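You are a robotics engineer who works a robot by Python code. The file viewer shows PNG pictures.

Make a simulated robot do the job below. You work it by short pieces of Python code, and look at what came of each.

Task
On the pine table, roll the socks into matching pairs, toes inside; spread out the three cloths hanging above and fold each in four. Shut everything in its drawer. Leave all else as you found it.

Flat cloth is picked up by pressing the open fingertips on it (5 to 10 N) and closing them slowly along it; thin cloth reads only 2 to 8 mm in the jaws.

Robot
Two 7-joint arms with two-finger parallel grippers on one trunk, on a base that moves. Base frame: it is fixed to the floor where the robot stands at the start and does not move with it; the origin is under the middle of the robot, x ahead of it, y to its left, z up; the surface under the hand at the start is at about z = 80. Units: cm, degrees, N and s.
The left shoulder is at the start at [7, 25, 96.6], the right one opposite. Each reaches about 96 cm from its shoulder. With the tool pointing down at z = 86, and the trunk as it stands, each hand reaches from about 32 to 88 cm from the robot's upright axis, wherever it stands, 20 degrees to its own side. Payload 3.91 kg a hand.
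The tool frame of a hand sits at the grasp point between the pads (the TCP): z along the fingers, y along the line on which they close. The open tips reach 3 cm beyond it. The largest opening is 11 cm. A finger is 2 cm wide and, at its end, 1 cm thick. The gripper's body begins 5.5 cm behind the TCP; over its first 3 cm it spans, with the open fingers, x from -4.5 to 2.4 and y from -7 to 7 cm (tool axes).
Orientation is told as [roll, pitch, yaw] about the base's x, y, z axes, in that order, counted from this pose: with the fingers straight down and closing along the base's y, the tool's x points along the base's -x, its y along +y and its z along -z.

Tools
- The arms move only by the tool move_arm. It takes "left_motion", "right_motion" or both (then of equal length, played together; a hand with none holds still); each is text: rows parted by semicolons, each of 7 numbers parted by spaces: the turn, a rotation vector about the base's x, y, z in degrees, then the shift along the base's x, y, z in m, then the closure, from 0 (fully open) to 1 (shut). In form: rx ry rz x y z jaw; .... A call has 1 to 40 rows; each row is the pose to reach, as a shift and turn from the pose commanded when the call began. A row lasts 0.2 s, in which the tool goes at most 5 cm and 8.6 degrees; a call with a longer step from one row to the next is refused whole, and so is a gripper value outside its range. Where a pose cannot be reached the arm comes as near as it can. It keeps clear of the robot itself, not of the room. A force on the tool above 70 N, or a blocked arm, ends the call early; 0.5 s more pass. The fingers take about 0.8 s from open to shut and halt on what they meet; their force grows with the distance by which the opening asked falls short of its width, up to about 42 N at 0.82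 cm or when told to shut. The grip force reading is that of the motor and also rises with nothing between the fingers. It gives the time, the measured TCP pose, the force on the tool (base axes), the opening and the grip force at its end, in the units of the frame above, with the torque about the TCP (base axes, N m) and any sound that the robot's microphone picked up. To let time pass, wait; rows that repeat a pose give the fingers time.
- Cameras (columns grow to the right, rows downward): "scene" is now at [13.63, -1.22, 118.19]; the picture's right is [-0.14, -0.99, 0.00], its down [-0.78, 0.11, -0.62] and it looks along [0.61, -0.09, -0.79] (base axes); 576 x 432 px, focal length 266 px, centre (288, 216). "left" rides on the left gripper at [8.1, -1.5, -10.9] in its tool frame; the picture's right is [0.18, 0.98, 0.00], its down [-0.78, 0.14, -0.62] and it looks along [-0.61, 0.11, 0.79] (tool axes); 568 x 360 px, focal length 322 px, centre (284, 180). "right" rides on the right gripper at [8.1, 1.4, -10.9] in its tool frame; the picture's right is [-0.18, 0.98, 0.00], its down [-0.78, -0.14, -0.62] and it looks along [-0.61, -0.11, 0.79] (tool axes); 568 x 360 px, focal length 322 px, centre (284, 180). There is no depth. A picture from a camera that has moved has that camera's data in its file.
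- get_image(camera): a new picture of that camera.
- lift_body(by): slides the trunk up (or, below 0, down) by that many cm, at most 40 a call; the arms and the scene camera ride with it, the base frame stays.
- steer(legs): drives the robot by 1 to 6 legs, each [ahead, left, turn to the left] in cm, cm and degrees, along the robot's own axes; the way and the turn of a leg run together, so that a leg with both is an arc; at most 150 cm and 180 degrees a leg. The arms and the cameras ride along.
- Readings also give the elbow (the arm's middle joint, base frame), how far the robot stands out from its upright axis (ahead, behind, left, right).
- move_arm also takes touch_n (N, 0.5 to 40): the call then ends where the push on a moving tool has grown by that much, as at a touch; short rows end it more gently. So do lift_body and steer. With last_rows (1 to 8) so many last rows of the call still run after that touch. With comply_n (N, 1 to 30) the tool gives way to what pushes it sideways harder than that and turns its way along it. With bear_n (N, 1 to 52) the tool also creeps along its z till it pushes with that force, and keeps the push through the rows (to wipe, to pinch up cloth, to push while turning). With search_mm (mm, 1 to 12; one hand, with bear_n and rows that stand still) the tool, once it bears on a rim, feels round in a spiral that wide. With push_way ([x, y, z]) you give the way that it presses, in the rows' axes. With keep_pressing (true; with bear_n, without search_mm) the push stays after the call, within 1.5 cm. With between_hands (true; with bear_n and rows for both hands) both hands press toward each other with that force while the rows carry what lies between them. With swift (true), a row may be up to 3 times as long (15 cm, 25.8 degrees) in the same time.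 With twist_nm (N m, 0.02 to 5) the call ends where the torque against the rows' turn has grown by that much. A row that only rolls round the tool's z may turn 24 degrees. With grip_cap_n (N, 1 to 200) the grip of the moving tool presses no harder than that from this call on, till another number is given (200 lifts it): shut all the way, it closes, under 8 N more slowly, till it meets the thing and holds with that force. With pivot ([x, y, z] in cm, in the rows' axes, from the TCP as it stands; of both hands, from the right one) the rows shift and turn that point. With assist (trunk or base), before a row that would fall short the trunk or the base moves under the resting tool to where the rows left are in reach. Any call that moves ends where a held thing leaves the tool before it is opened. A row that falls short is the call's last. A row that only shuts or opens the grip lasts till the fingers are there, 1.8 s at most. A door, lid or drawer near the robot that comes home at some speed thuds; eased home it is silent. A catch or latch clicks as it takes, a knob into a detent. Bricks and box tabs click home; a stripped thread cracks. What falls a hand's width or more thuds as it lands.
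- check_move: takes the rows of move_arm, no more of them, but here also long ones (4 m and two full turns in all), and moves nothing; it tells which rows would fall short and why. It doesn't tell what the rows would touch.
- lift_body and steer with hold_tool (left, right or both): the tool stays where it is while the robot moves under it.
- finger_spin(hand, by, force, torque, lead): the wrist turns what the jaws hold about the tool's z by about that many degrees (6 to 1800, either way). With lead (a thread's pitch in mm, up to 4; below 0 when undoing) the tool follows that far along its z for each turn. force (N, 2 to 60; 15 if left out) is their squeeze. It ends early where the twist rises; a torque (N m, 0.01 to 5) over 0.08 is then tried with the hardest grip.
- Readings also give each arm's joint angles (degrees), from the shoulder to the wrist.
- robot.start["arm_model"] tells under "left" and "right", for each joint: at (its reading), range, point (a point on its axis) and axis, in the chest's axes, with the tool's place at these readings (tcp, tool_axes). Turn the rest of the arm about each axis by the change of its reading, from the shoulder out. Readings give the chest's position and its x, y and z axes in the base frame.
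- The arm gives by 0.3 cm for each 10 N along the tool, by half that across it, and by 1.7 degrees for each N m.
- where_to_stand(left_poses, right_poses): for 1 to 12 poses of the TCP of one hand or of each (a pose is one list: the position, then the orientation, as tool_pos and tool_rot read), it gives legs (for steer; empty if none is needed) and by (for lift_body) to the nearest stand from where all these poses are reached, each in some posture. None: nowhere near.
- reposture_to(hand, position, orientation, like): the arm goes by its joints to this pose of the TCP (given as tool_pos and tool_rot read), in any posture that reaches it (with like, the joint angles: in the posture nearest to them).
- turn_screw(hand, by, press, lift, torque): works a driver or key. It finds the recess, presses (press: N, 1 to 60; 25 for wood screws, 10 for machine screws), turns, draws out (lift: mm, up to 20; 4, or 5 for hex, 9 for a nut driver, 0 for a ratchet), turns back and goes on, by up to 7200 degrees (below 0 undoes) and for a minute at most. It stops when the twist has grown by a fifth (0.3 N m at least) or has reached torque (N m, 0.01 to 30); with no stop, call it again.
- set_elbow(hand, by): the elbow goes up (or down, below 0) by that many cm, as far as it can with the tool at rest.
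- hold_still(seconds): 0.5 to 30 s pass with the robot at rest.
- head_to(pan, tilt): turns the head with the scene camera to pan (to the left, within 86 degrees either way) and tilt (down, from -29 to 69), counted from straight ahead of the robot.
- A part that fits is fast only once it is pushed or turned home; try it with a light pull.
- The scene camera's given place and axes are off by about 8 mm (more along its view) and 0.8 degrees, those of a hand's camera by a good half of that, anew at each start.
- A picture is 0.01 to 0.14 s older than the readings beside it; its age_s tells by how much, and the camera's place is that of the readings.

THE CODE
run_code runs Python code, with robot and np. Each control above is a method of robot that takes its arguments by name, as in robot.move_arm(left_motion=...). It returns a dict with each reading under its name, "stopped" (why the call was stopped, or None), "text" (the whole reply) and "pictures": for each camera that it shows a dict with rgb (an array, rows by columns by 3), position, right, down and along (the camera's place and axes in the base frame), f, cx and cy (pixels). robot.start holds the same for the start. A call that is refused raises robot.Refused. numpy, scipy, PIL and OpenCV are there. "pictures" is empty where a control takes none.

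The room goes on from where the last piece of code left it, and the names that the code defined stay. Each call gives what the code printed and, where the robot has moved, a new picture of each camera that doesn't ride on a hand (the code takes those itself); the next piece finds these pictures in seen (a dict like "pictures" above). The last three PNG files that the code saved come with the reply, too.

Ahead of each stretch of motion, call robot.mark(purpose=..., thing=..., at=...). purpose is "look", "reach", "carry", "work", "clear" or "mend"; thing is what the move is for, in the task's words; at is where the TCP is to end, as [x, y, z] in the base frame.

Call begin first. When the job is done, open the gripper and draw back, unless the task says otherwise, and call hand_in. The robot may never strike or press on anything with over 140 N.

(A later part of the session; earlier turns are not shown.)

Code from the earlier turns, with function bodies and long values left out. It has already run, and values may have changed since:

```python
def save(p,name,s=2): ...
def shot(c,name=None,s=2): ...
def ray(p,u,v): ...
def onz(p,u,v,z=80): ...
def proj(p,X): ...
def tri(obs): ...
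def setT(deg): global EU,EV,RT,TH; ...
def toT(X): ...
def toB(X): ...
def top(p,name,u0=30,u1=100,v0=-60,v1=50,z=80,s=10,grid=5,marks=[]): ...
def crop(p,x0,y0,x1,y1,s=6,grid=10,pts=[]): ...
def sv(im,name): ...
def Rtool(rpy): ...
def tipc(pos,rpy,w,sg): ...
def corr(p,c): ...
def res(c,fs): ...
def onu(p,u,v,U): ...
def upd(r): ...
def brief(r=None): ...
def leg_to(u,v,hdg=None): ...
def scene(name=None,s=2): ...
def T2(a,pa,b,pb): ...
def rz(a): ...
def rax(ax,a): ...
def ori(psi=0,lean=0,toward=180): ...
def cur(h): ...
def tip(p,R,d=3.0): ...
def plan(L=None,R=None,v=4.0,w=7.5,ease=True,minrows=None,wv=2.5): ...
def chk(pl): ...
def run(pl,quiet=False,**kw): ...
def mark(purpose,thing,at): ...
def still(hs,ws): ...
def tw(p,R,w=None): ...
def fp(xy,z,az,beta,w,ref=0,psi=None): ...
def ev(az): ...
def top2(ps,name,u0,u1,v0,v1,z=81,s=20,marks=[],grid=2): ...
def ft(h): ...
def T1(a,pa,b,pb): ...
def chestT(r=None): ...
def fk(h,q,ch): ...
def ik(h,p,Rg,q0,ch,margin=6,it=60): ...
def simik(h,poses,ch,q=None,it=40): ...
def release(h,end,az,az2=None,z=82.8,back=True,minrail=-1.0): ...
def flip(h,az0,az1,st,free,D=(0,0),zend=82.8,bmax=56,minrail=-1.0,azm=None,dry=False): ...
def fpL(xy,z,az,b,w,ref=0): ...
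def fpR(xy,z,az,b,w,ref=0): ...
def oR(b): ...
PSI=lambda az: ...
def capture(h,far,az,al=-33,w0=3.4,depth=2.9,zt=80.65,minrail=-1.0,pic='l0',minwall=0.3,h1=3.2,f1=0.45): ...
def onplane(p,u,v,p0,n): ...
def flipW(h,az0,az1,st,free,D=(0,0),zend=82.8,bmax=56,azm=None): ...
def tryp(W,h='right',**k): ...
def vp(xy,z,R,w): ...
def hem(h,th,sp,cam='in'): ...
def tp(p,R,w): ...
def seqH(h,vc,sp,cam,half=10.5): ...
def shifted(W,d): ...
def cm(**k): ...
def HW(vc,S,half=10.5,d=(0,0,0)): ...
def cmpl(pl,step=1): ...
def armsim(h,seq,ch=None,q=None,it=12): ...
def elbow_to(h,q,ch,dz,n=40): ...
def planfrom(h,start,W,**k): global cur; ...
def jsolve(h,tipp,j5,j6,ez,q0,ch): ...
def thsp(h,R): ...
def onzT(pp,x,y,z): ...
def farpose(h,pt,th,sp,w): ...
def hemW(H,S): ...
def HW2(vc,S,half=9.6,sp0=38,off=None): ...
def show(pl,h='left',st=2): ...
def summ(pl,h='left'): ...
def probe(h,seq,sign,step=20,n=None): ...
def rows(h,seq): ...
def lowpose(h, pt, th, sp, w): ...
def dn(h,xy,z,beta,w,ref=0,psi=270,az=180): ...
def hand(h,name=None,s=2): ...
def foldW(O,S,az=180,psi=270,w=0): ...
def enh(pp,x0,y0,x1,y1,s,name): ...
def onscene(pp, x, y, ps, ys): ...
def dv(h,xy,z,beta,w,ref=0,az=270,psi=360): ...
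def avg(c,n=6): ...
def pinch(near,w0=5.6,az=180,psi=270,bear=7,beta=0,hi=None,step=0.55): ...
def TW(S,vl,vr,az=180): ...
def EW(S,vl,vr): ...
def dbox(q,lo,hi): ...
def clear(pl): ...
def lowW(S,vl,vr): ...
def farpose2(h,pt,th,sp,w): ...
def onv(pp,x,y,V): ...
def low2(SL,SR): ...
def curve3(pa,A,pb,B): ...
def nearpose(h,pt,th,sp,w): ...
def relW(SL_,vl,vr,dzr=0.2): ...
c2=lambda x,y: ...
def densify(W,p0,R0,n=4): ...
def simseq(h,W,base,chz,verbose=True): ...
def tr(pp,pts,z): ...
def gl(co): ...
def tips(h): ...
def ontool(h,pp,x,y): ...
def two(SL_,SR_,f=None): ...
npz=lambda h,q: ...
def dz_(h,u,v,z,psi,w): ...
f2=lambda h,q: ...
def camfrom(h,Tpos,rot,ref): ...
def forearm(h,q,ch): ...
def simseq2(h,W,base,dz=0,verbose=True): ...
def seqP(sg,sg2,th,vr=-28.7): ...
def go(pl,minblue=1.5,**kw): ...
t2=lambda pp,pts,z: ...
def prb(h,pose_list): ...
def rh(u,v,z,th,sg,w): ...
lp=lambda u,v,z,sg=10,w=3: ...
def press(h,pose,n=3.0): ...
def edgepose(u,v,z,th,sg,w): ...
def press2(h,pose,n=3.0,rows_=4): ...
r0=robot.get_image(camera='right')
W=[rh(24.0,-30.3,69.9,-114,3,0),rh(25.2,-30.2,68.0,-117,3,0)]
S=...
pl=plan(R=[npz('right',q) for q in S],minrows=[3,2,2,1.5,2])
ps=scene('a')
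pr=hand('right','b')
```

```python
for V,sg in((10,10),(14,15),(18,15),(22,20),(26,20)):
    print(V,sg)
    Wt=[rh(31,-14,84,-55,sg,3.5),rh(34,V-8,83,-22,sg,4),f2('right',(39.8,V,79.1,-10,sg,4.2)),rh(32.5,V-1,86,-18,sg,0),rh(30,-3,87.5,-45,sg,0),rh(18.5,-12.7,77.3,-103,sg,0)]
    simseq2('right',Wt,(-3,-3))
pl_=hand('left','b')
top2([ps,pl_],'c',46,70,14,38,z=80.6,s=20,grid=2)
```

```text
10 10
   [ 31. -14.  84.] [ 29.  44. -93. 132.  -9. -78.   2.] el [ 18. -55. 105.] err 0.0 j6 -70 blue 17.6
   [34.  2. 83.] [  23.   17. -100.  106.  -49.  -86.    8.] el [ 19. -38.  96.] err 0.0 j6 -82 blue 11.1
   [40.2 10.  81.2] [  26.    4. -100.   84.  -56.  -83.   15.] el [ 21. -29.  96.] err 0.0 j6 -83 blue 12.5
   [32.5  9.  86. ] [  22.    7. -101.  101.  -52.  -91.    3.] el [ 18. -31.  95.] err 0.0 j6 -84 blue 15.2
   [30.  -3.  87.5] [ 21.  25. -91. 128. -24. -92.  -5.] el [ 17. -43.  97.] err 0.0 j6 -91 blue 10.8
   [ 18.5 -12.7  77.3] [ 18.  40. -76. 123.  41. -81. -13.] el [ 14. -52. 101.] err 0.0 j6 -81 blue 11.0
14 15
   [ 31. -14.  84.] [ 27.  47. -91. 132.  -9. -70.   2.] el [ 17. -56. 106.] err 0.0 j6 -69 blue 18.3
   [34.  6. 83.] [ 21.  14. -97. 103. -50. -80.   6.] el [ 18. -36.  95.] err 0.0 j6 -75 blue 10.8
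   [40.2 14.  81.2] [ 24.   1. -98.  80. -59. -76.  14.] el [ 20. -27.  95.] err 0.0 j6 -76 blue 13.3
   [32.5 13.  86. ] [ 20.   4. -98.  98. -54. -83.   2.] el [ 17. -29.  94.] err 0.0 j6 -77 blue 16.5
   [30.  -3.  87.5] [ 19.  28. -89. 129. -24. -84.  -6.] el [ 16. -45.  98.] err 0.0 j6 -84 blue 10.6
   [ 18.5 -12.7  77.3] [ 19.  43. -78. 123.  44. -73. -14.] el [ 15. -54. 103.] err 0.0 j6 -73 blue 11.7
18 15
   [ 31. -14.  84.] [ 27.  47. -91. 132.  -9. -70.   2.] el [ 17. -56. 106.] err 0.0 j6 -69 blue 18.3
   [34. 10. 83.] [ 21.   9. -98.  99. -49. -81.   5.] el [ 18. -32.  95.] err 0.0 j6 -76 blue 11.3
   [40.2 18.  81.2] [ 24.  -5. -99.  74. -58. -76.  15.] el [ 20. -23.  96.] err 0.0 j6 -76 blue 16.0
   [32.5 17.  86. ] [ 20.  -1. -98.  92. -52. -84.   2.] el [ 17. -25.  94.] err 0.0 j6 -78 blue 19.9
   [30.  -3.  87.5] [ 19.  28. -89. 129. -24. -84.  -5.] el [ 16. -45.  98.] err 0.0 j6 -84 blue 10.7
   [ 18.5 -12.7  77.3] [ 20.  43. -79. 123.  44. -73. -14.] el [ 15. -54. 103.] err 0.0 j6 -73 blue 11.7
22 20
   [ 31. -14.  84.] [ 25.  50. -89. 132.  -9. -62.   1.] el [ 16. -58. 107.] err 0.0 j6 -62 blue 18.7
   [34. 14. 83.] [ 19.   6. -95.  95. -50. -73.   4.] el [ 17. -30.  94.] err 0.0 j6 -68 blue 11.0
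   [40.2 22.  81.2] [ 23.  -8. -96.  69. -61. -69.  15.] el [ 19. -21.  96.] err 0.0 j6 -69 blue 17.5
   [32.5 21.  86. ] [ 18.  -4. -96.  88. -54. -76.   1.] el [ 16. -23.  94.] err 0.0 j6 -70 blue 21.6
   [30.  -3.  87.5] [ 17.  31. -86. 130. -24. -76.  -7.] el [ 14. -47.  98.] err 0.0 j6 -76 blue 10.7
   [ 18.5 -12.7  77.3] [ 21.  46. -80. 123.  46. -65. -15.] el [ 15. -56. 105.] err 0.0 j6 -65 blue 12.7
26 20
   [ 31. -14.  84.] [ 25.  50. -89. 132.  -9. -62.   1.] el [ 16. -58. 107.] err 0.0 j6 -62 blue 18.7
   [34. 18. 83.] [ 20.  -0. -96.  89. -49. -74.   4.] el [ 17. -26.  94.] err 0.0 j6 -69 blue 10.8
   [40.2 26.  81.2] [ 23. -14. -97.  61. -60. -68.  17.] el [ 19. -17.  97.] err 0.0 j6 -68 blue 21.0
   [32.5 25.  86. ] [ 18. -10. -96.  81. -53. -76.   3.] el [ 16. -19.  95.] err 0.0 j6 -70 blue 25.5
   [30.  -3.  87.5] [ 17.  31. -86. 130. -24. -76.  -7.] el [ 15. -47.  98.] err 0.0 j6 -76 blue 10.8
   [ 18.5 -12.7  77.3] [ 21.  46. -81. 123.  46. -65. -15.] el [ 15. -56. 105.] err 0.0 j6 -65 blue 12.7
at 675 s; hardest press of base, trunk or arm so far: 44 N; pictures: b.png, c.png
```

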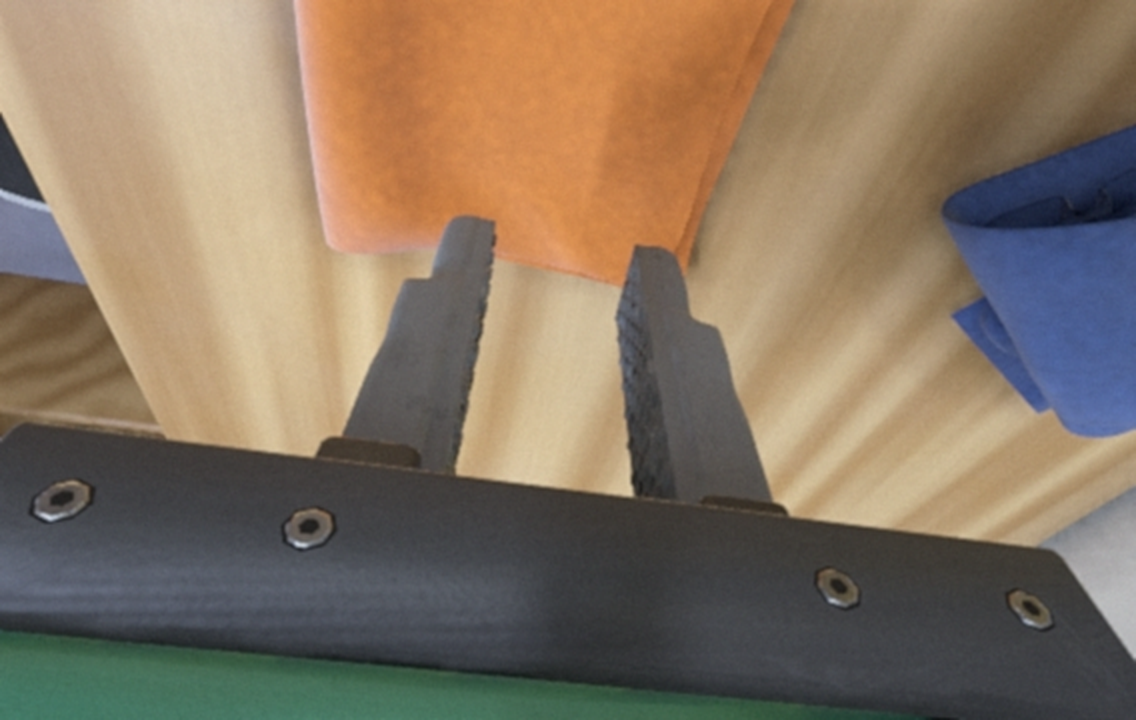

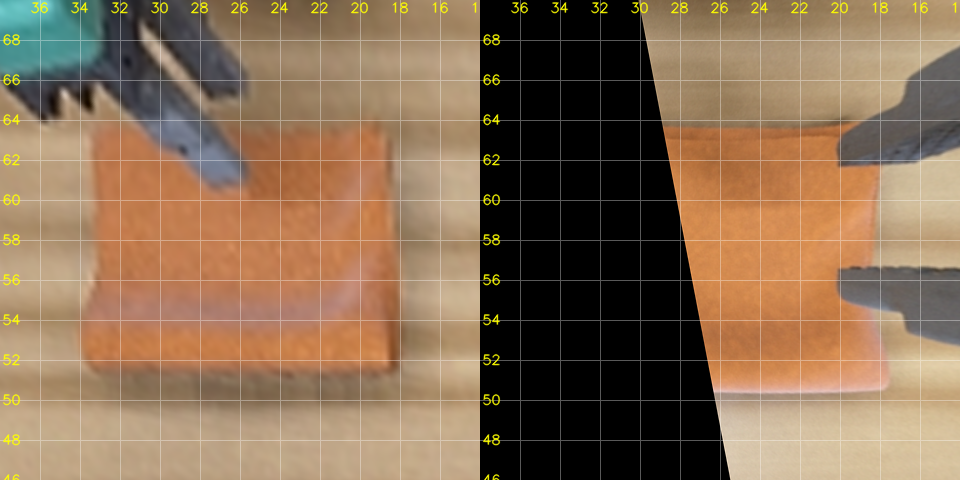

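```python
V=16
WR=[rh(30.5,-18,83.5,-62,8,3.3),rh(33.5,3,83.5,-25,15,3.9),f2('right',(38.2,V-1.3,79.5,-11,15,4.4)),f2('right',(39.8,V,79.1,-10,15,4.4))]
WL=[lp(58.6,24.5,85.5),lp(58.9,25.5,83),lp(59,26,81.5),lp(59,26,80.95)]
pl=plan(L=WL,R=WR,minrows=[1,1,1,1.2])
print(summ(pl,'right'),summ(pl,'left'))
mark('reach','orange cloth',WR[-1][0])
r=go(pl,quiet=True)
f0=r['left_contact_force'][2]
mark('work','orange cloth',lp(45,V,80.55)[0])
f=press2('left',lp(59,26,80.5),rows_=5)-0.7
brief();ps=scene('a');hand('right','b');hand('left','c')
```

```text
end q [  26.   -2. -101.   77.  -56.  -78.   15.] elb 95..115 j5 -56..39 maxstep 11 err 0.0 end q [  80.   41. -121.   77.  101.  -46.  -59.] elb 125..129 j5 100..101 maxstep 1 err 0.0
blue 11.1
{'left': {'wall': 24.5, 'table': 8.9, 'rail': 12.8, 'n': 15.0, 'elbow': 125.5}, 'right': {'wall': 55.0, 'table': 5.0, 'rail': 44.0, 'n': 15.0, 'elbow': 95.3}}
{'left': {'wall': 24.5, 'table': 8.5, 'rail': 14.0, 'n': 5.0, 'elbow': 125.0}}
press [0.05, 1.64, 4.13] [-0.1, 1.3, 3.5] tip [59.01 26.05 80.6 ]
t 680.1 stopped None base [-1.81, -3.76, 16.6] chest z 131.84
  left T [58.99 26.57 83.55] rot [0.4, -10.0, -73.3] F [0.28 1.27 3.5 ] w 2.98 g 0.0 q [79.8, 41.3, -120.7, 78.2, 99.8, -45.6, -57.5] elbT [ 34.74  46.57 125.41]
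  right T [37.26 15.28 81.74] rot [-80.2, -2.4, 121.9] F [0.79 0.18 0.4 ] w 4.22 g 0.1 q [26.1, -1.8, -101.1, 77.9, -56.3, -77.7, 15.0] elbT [ 21.33 -25.31  95.81]
  | left_mean force: [0.05, 1.64, 4.13] | right_mean force: [0.76, 0.29, 0.41] | left joints allow a turn about the tool's z of: [110.0, -240.0] | hardest press of base, trunk or arm so far: 44 N | stops so far: 2, the hardest at 72 N
at 680 s; hardest press of base, trunk or arm so far: 44 N; pictures: scene, a.png, b.png, c.png
```

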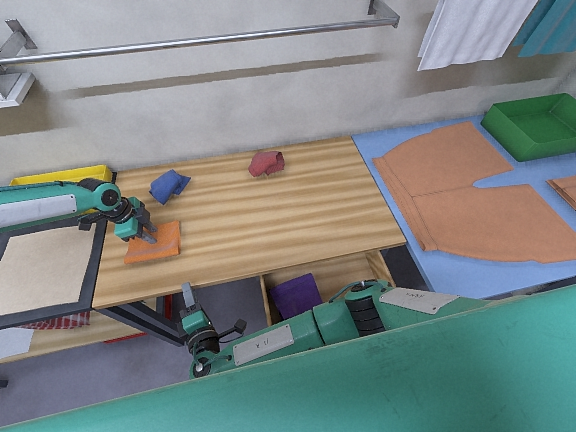

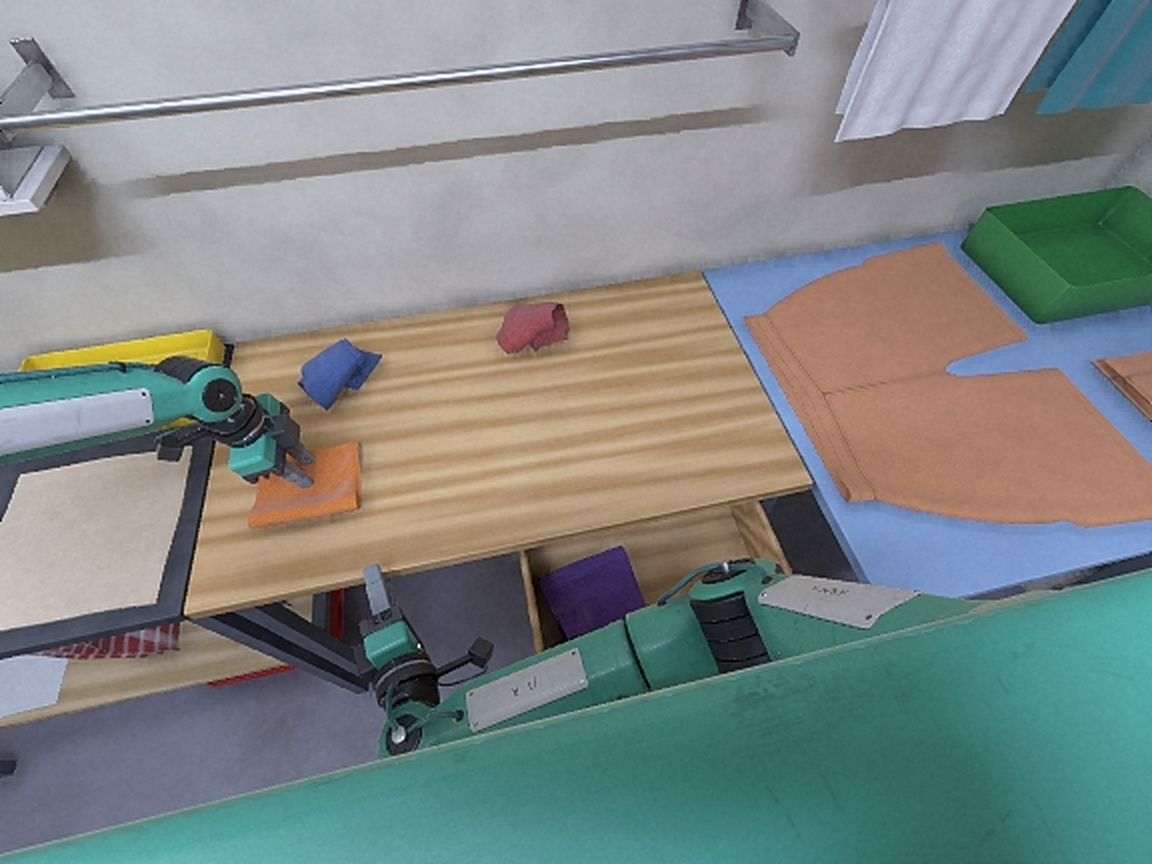

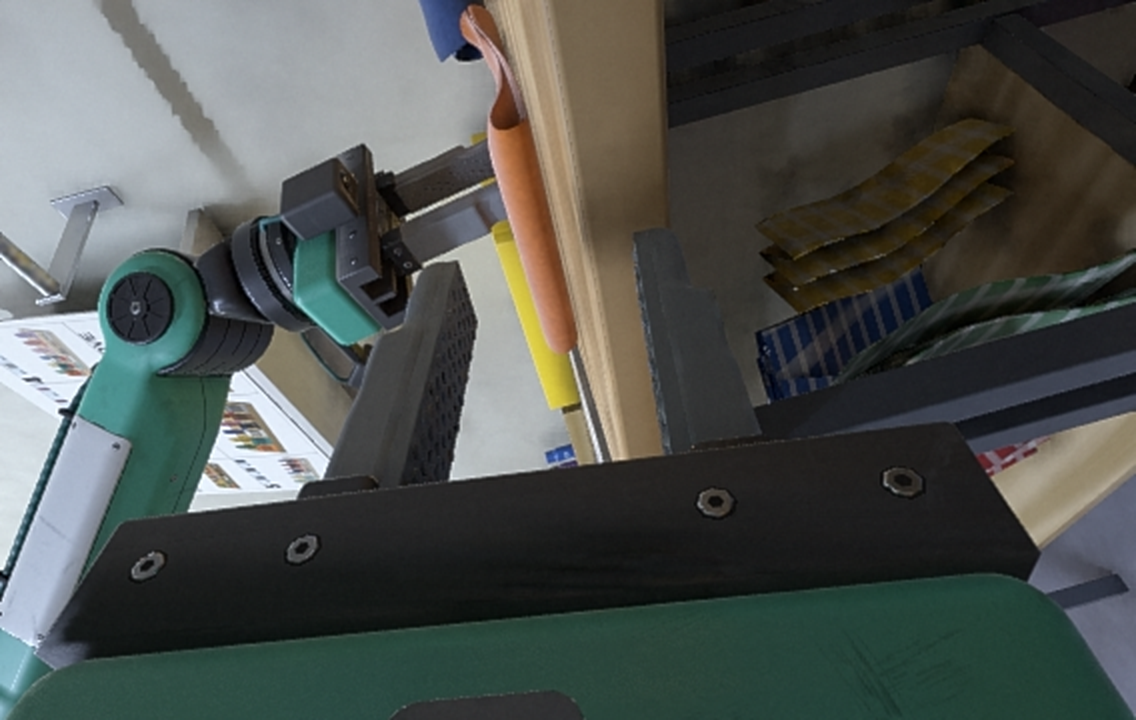

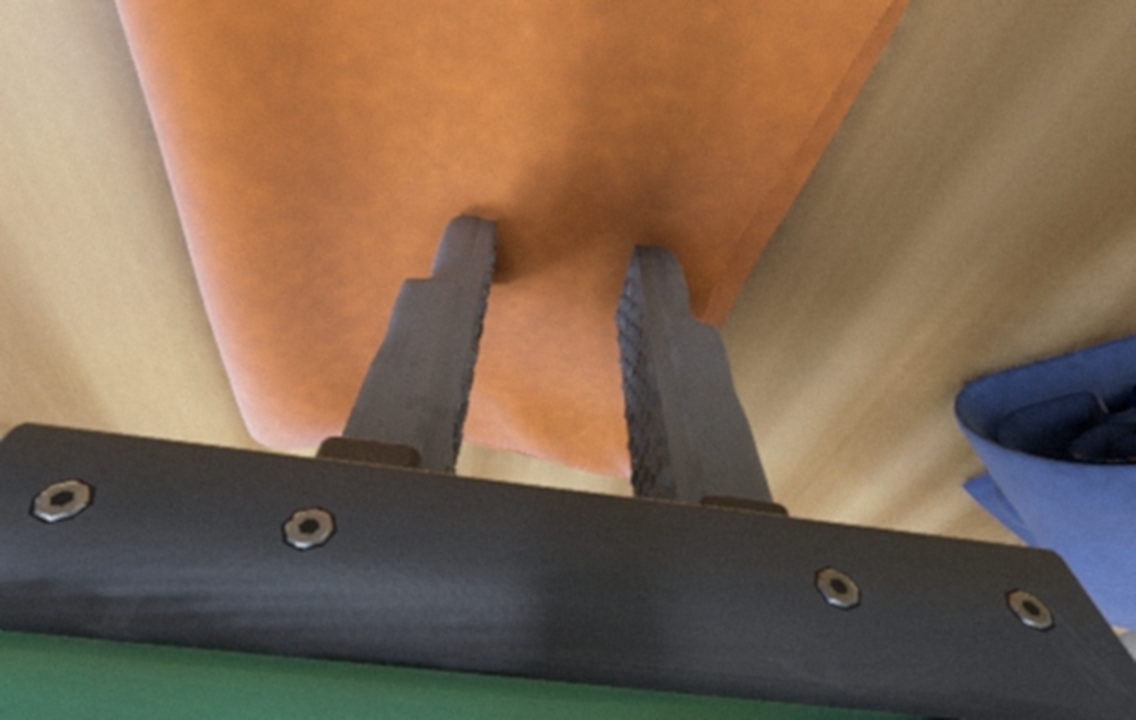

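```python
z=ft('left')[2]
r=go(plan(L=[lp(54,20,z-0.04),lp(49,16.3,z-0.05),lp(44.8,16,z-0.05)],v=1.8),bear_n=3)
ps=scene('a');pr=hand('right','b');hand('left','c')
```

```text
{'left': {'wall': 25.0, 'table': 8.5, 'rail': 14.5, 'n': 12.0, 'elbow': 125.2}}
t 682.9 stopped None base [-1.81, -3.76, 16.6] chest z 131.84
  left T [44.73 16.52 83.62] rot [0.0, -9.8, -73.7] F [1.07 1.14 0.9 ] w 2.98 g 0.1 q [80.4, 41.7, -125.5, 105.6, 71.8, -43.5, -19.1] elbT [ 34.56  46.94 125.5 ]
  right T [37.26 15.29 81.74] rot [-80.2, -2.4, 121.9] F [ 0.51 -0.05  0.2 ] w 4.22 g 0.1 q [26.1, -1.8, -101.1, 77.9, -56.2, -77.7, 15.0] elbT [ 21.33 -25.31  95.81]
  | left joints allow a turn about the tool's z of: [160.0, -200.0] | hardest press of base, trunk or arm so far: 44 N | stops so far: 2, the hardest at 72 N
at 683 s; hardest press of base, trunk or arm so far: 44 N; pictures: scene, a.png, b.png, c.png
```

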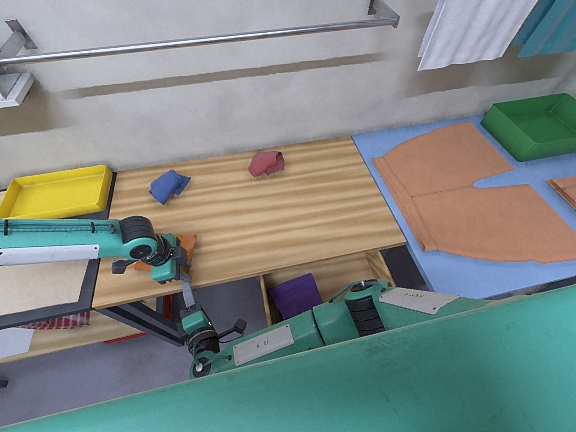

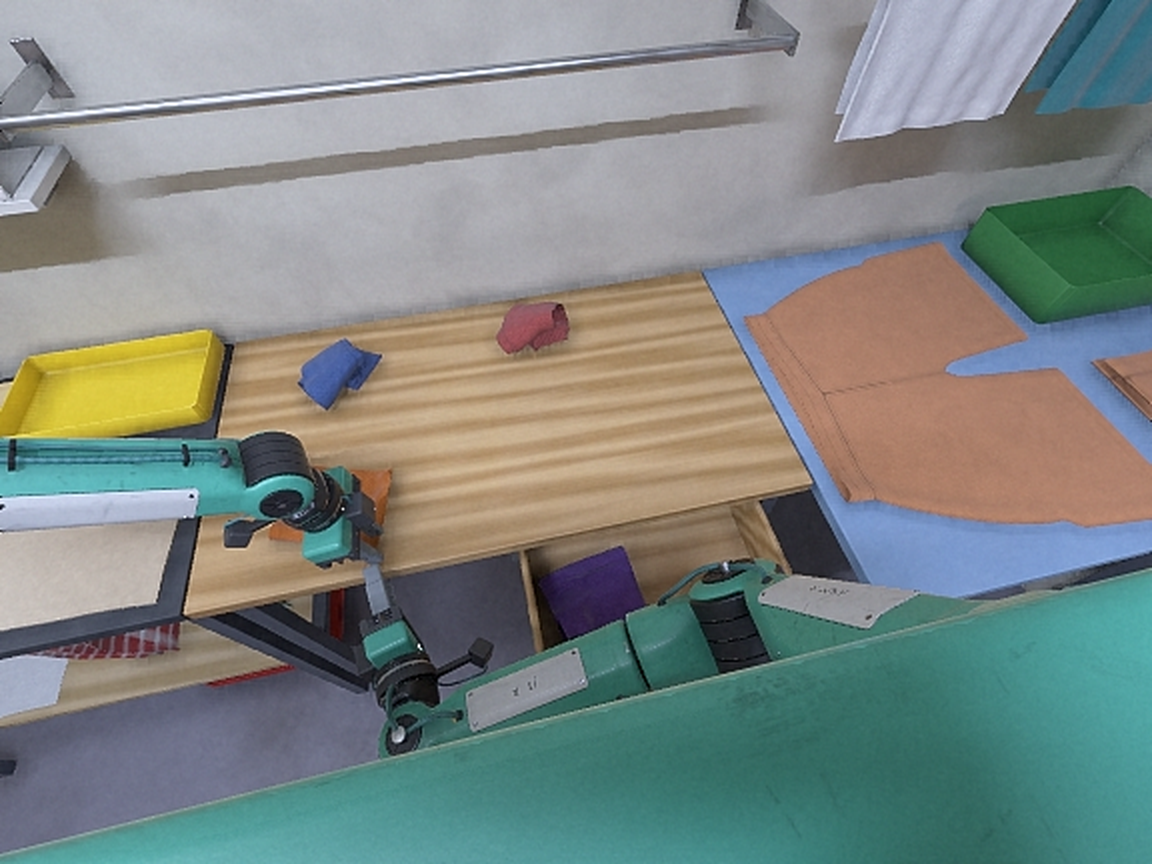

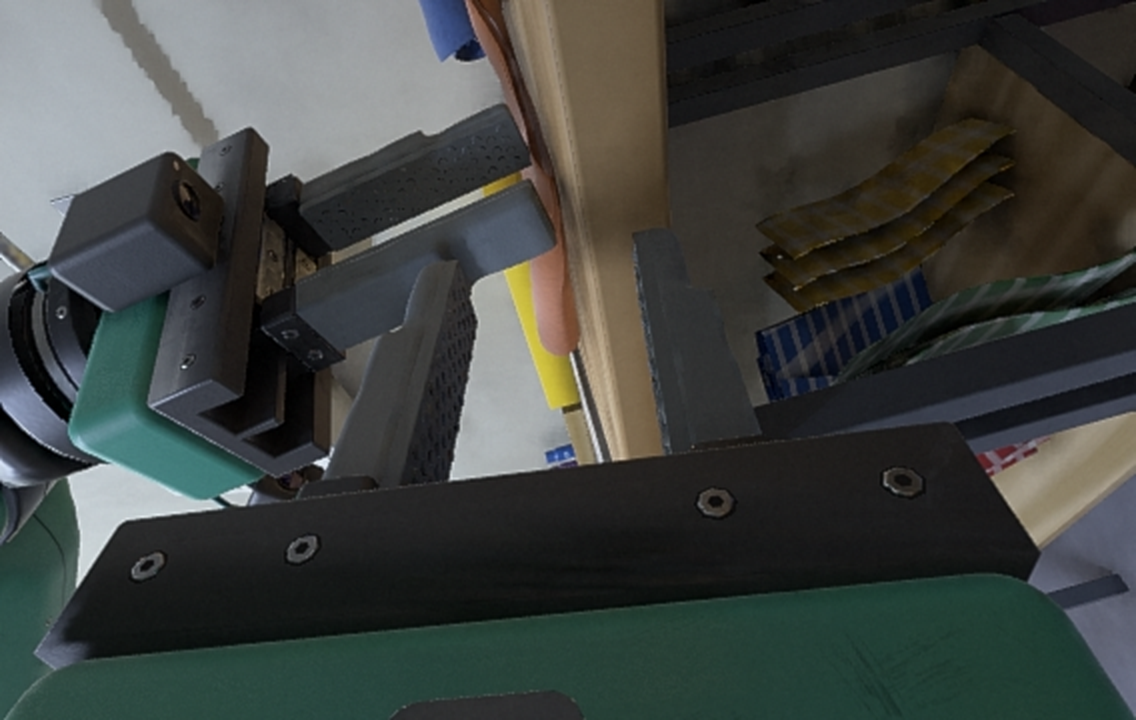

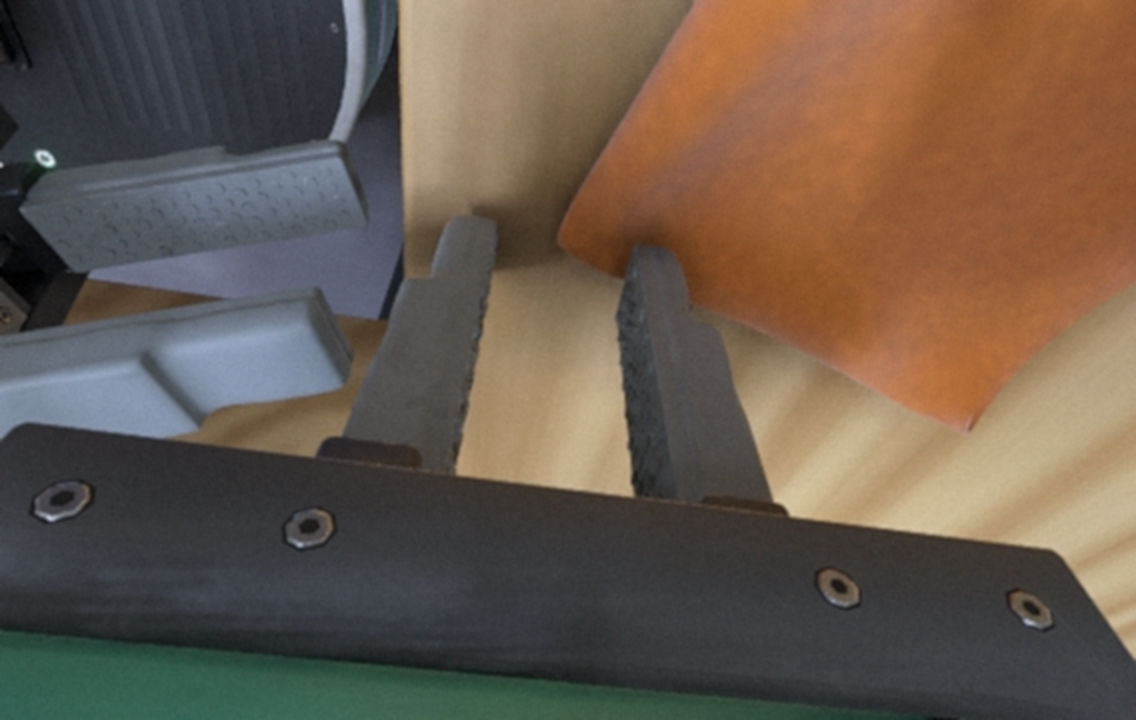

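```python
pl_=hand('left');ps=scene()
top2([ps,pl_],'a',38,66,8,36,z=80.7,s=20,grid=2)
for nm,(x,y,z) in dict(nr=(558,243,81.0),fr=(970,432,80.6),ce=(690,5,81.0)).items(): print(nm,onzT(pl_,x,y,z))
for nm,(x,y,z) in dict(nl=(269,537,81.0),fr=(392,470,80.6)).items(): print(nm,onzT(ps,x,y,z))
```

```text
nr [44.51 16.99 81.  ]
fr [58.82 11.74 80.6 ]
ce [45.91 22.52 81.  ]
nl [49.46 30.5  81.  ]
fr [56.99 13.42 80.6 ]
at 683 s; hardest press of base, trunk or arm so far: 44 N; pictures: a.png
```

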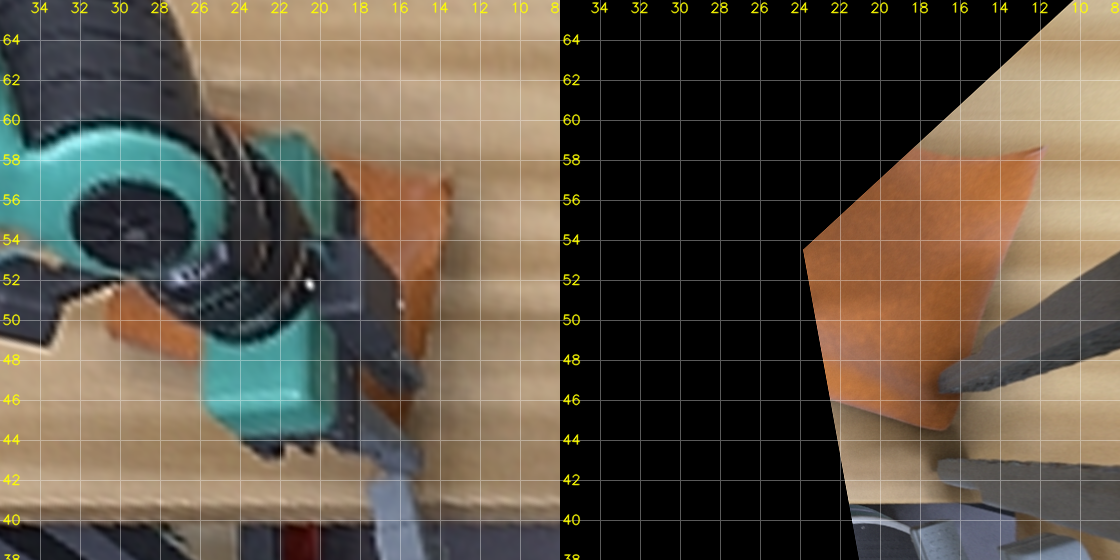

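```python
def lpy(u,v,z,yaw,sg=10,w=3): return tp((u,v,z),rz(yaw)@hem('left',-90,sg,'out'),w)
t0=ft('left')
WL=[lpy(t0[0],t0[1],83,0),lpy(50,18.8,84,-10),lpy(54.4,21.1,82.3,-19),lpy(54.5,21.2,80.95,-19)]
mark('mend','orange cloth',WL[-1][0])
r=go(plan(L=WL,v=3,minrows=[1.5,1,1,1]),quiet=True)
f=press2('left',lpy(54.5,21.2,80.45,-19),n=5,rows_=4)
ps=scene('a');pl_=hand('left','c')
```

```text
{'left': {'wall': 28.0, 'table': 8.9, 'rail': 16.7, 'n': 8.0, 'elbow': 125.6}}
{'left': {'wall': 28.0, 'table': 8.4, 'rail': 17.0, 'n': 4.0, 'elbow': 125.1}}
press [0.17, 1.85, 4.11] [-0.1, 1.8, 5.0] tip [54.53 21.2  80.6 ]
at 686 s; hardest press of base, trunk or arm so far: 44 N; pictures: scene, a.png, c.png
```

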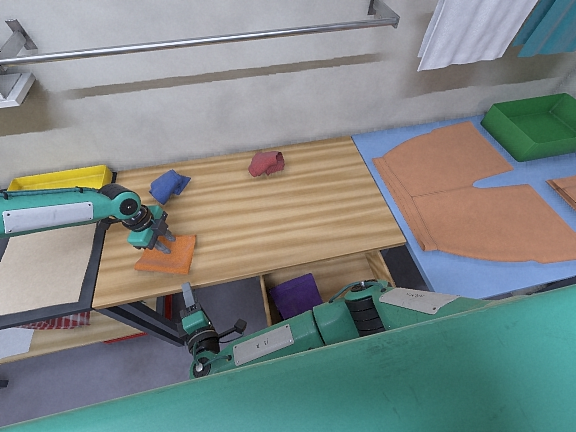

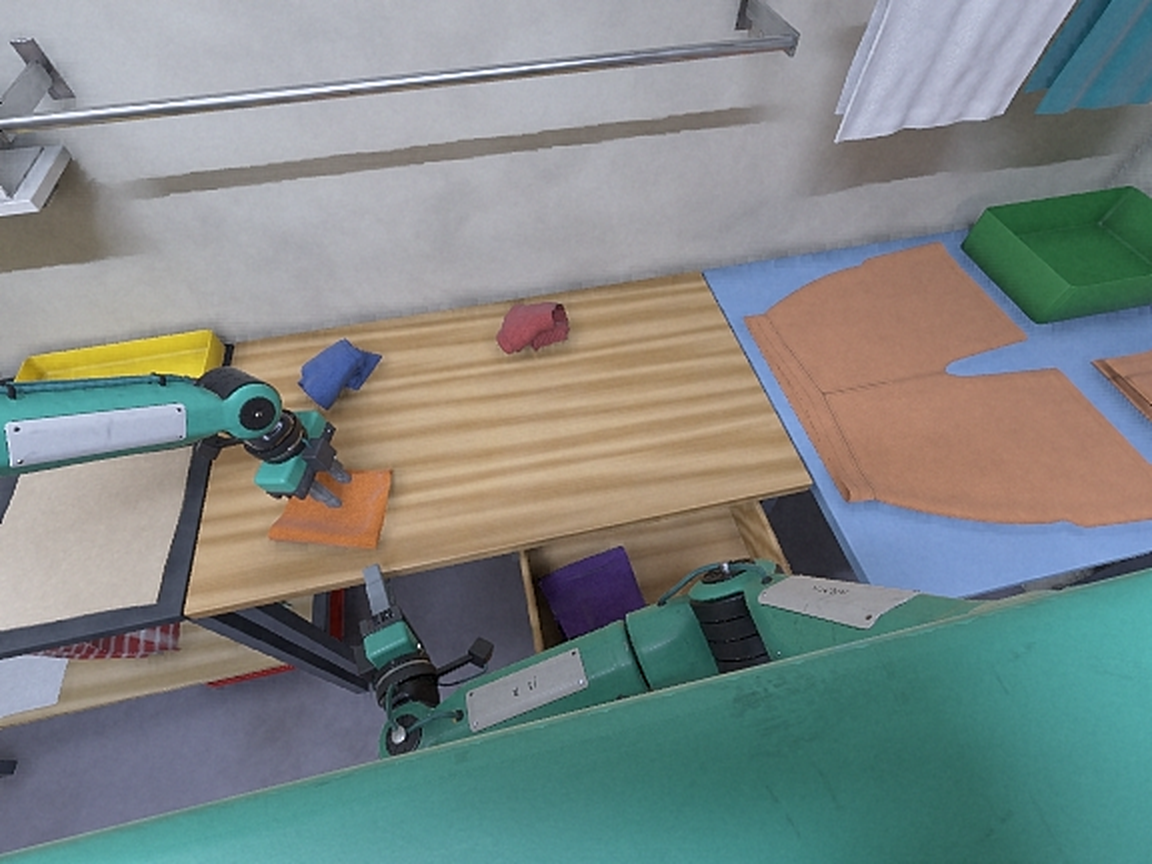

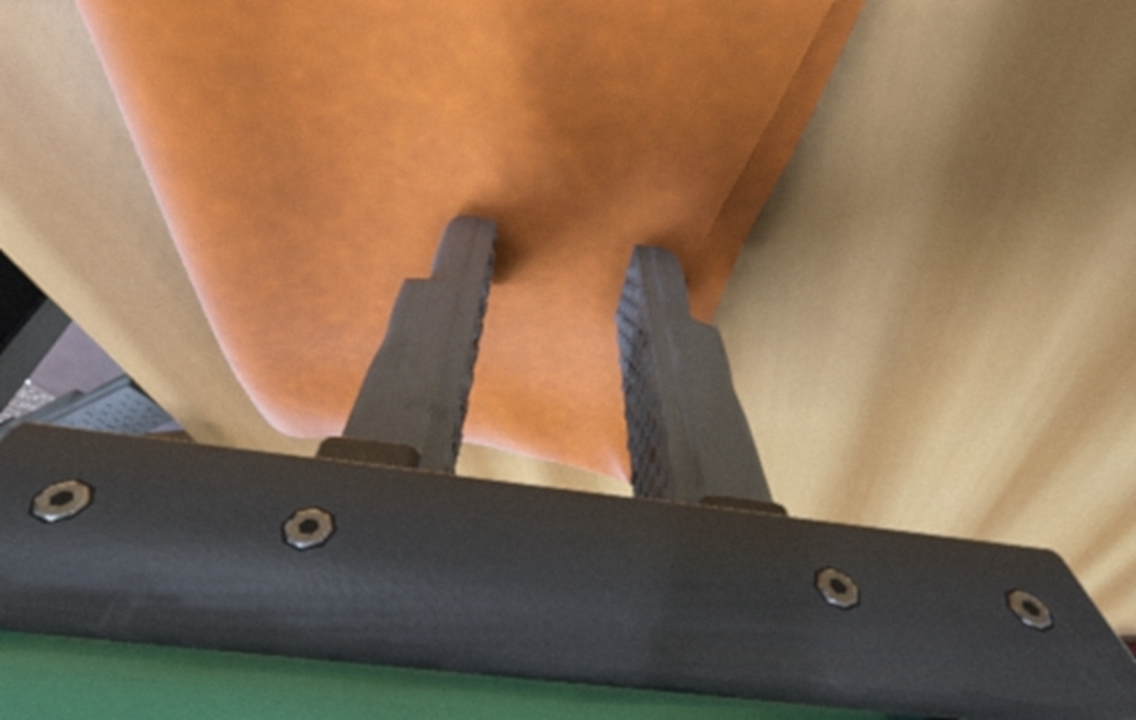

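```python
z=ft('left')[2]
mark('work','orange cloth',lp(44.8,16,80.55)[0])
r=go(plan(L=[lpy(52.5,18.2,z-0.08,-9),lpy(49.3,16.3,z-0.1,-1),lpy(44.8,16,z-0.1,0)],v=1.3,w=3.5),bear_n=5)
ps=scene('a');pr=hand('right','b');pl_=hand('left','c')
```

```text
{'left': {'wall': 28.3, 'table': 8.5, 'rail': 17.4, 'n': 11.0, 'elbow': 125.2}}
t 688.5 stopped None base [-1.81, -3.76, 16.6] chest z 131.88
  left T [44.74 16.47 83.46] rot [0.2, -10.0, -73.4] F [1.79 1.45 2.8 ] w 2.98 g 0.1 q [79.4, 42.1, -124.5, 105.4, 71.2, -43.7, -19.1] elbT [ 34.29  47.12 125.09]
  right T [37.26 15.28 81.74] rot [-80.2, -2.4, 121.9] F [0.62 0.34 0.4 ] w 4.22 g 0.1 q [26.1, -1.8, -101.1, 77.8, -56.3, -77.7, 15.0] elbT [ 21.33 -25.31  95.92]
  | left joints allow a turn about the tool's z of: [160.0, -200.0] | hardest press of base, trunk or arm so far: 44 N | stops so far: 2, the hardest at 72 N
at 689 s; hardest press of base, trunk or arm so far: 44 N; pictures: scene, a.png, b.png, c.png
```

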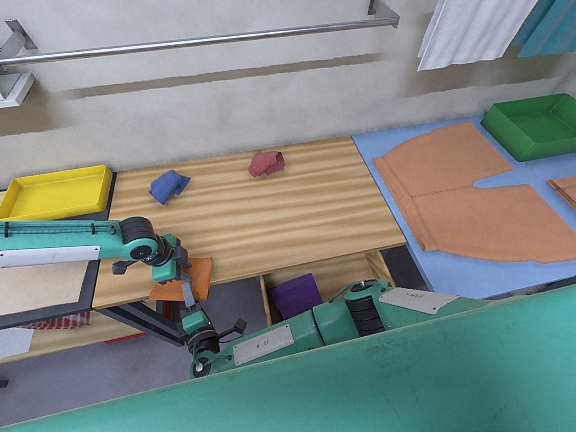

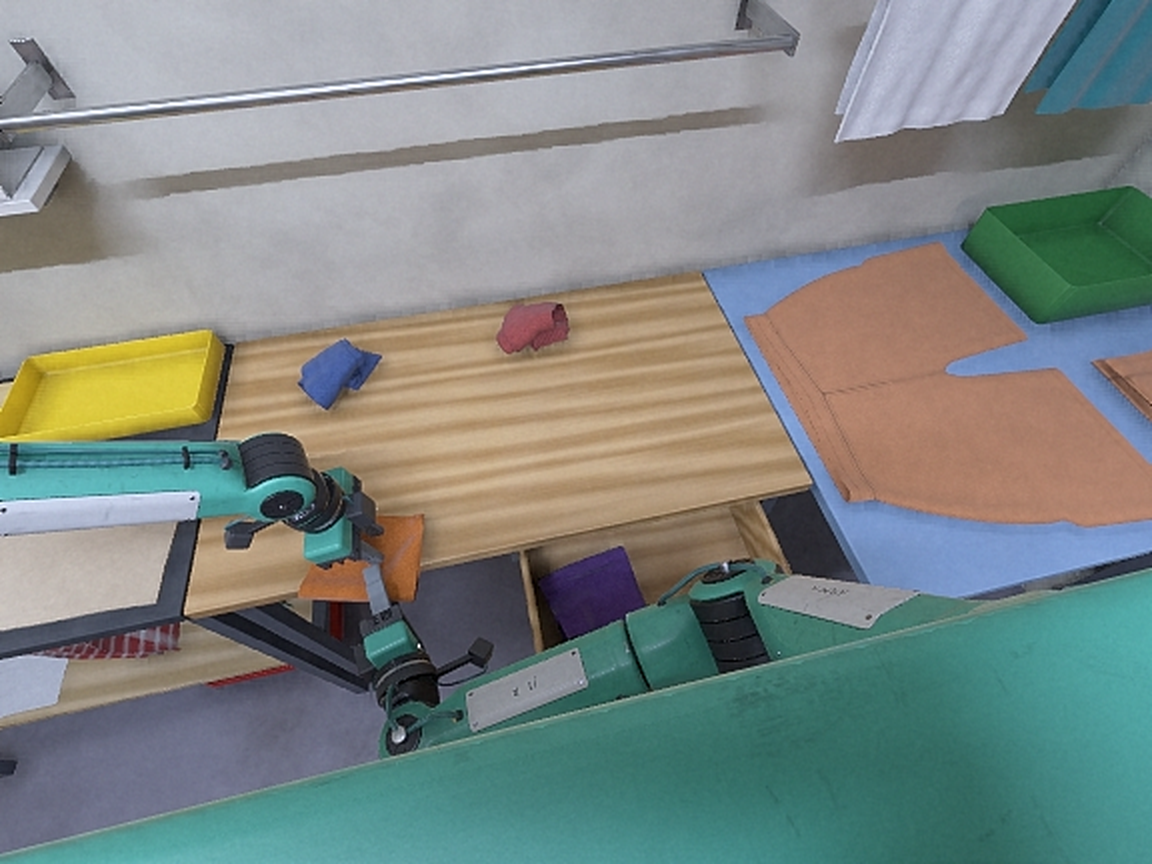

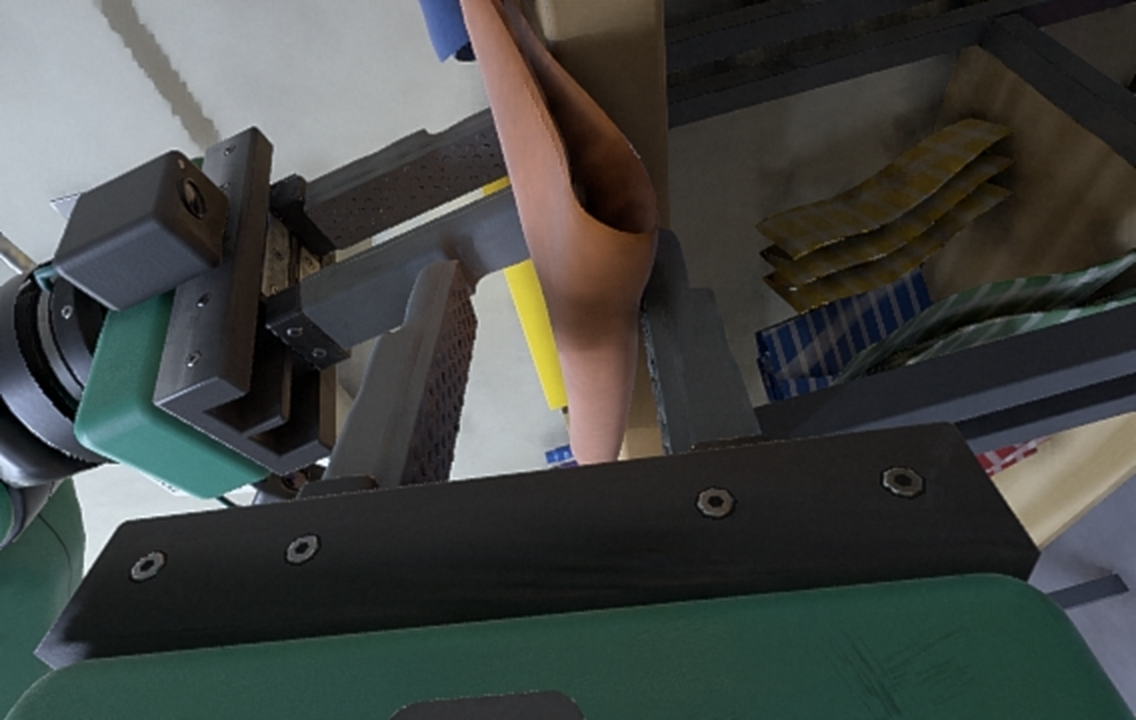

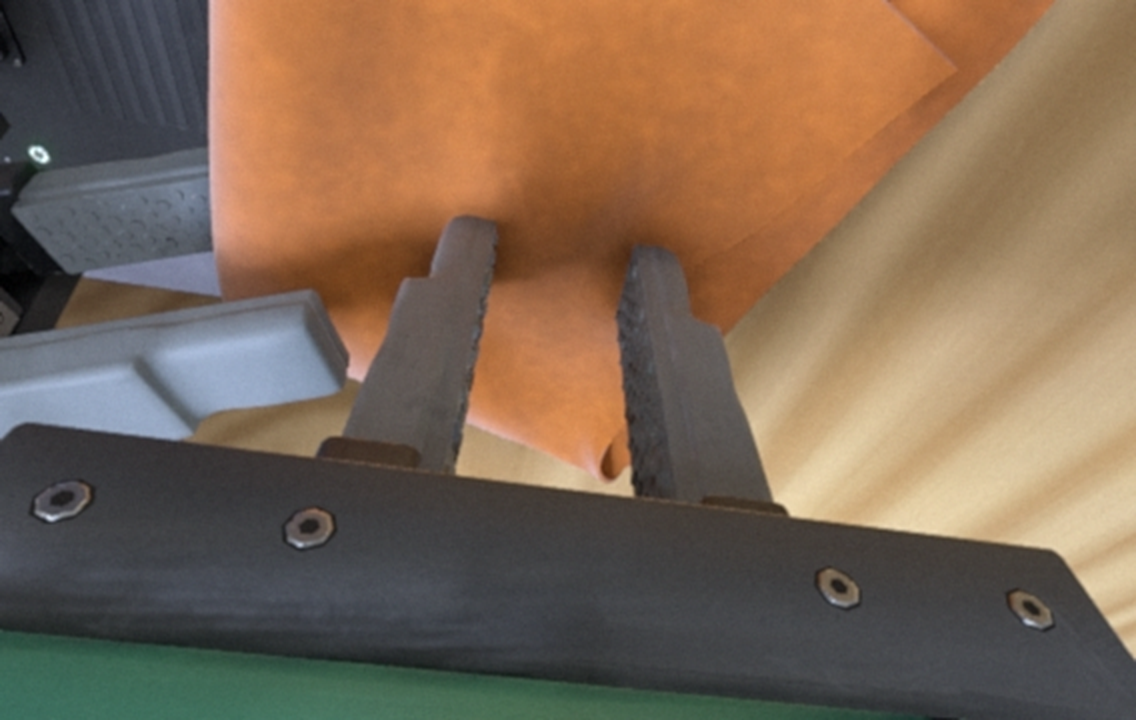

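```python
top2([ps,pl_],'a',32,58,4,30,z=80.6,s=22,grid=2)
for nm,(x,y,z) in dict(topcorner=(955,70,80.6),topside=(890,2,80.6),topedge=(700,265,80.6),bot1=(1050,3,80.2),bot2=(730,328,80.2),fr=(610,482,80.8),ce1=(210,5,80.5),ce2=(220,295,80.5)).items(): print(nm,onzT(pl_,x,y,z))
for nm,(x,y,z) in dict(nl=(299,597,80.5),nr=(416,600,80.3),fr=(425,515,80.6)).items(): print(nm,onzT(ps,x,y,z))
sv(crop(ps,135,235,225,315,s=10),'b')
```

```text
topcorner [51.21 22.21 80.6 ]
topside [49.38 23.08 80.6 ]
topedge [48.11 16.76 80.6 ]
bot1 [52.38 23.48 80.2 ]
bot2 [49.83 14.46 80.2 ]
fr [48.21  6.74 80.8 ]
ce1 [37.46 20.78 80.5 ]
ce2 [36.07 13.22 80.5 ]
nl [40.  26.  80.5]
nr [36.28 10.88 80.3 ]
fr [48.3   8.93 80.6 ]
at 689 s; hardest press of base, trunk or arm so far: 44 N; pictures: a.png, b.png
```

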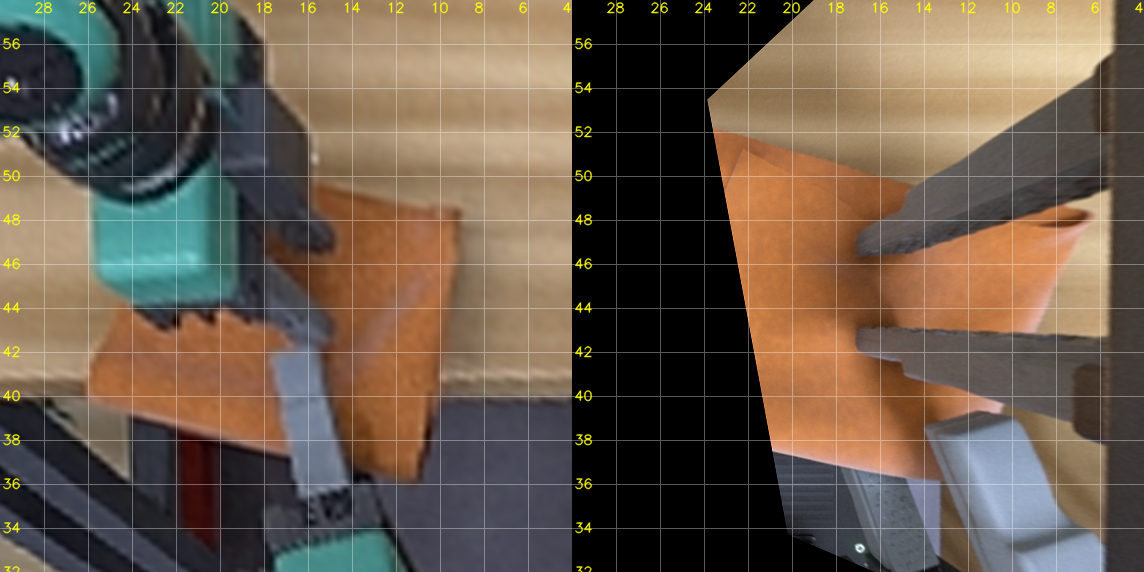

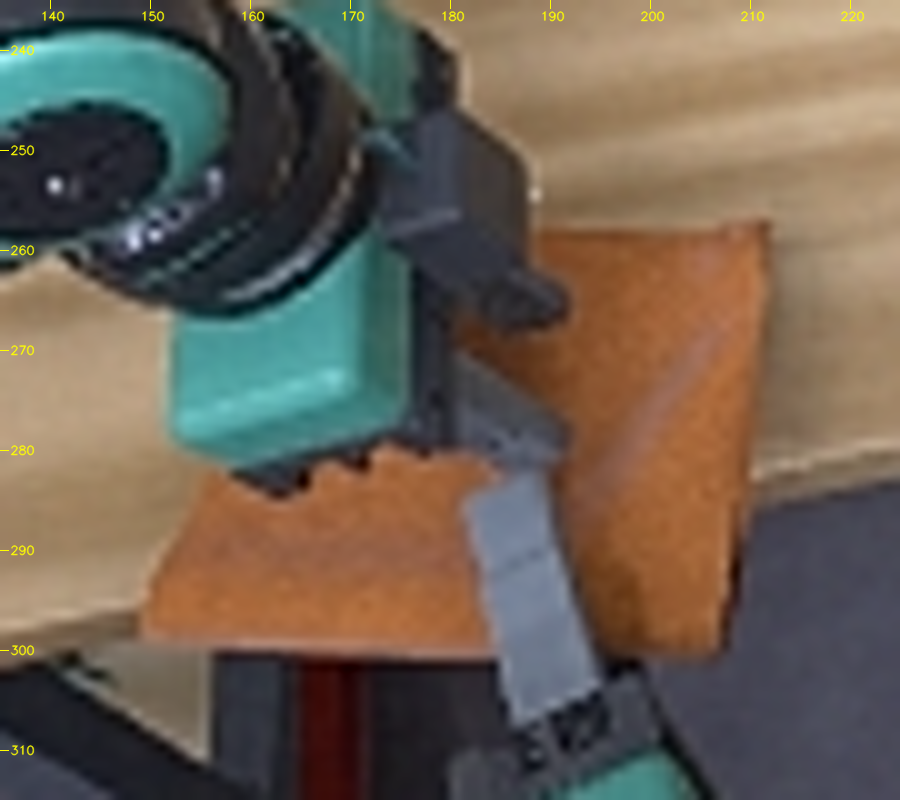

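```python
WR=[f2('right',(39.9,17.4,79.15,-10,3,4.0)),f2('right',(40.2,17.5,79.7,-10,2,2.8)),f2('right',(40.3,17.5,80.1,-10,2,1.2)),f2('right',(40.25,17.5,80.3,-10,2,0))]
mark('reach','orange cloth',WR[-1][0])
pl=plan(R=WR,minrows=[2,1.5,1.5,2.5],ease=False);print(summ(pl,'right'))
r=go(pl,quiet=True)
print(r['right_width'],r['right_grip_force'],r['right_contact_force'],r['stopped'])
ps=scene('a');pr=hand('right','b');pl_=hand('left','c')
```

```text
end q [ 22. -11. -97.  65. -57. -86.  15.] elb 96..96 j5 -57..-56 maxstep 5 err 0.0
blue 23.3
{'right': {'wall': 57.0, 'table': 9.0, 'rail': 47.6, 'n': 8.0, 'elbow': 95.8}}
Traceback (most recent call last):
  File "code284", line 4, in <module>
    r=go(pl,quiet=True)
  File "code214", line 8, in go
    return _go(pl,**kw)
  File "code104", line 13, in go
    assert t.startswith('every row'),t
           ~~~~~~~~~~~~^^^^^^^^^^^^^
AssertionError: right hand would fall short: row 3, 4, 5, 6, 7, 8 (row 3: the arm would meet the robot's body; short by 0.4 cm and 3.0 degrees; the last pose is in reach with the trunk moved by -5.0 cm; with assist the robot looks for a place from which the rows are in reach)
at 689 s; hardest press of base, trunk or arm so far: 44 N; pictures: scene
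```

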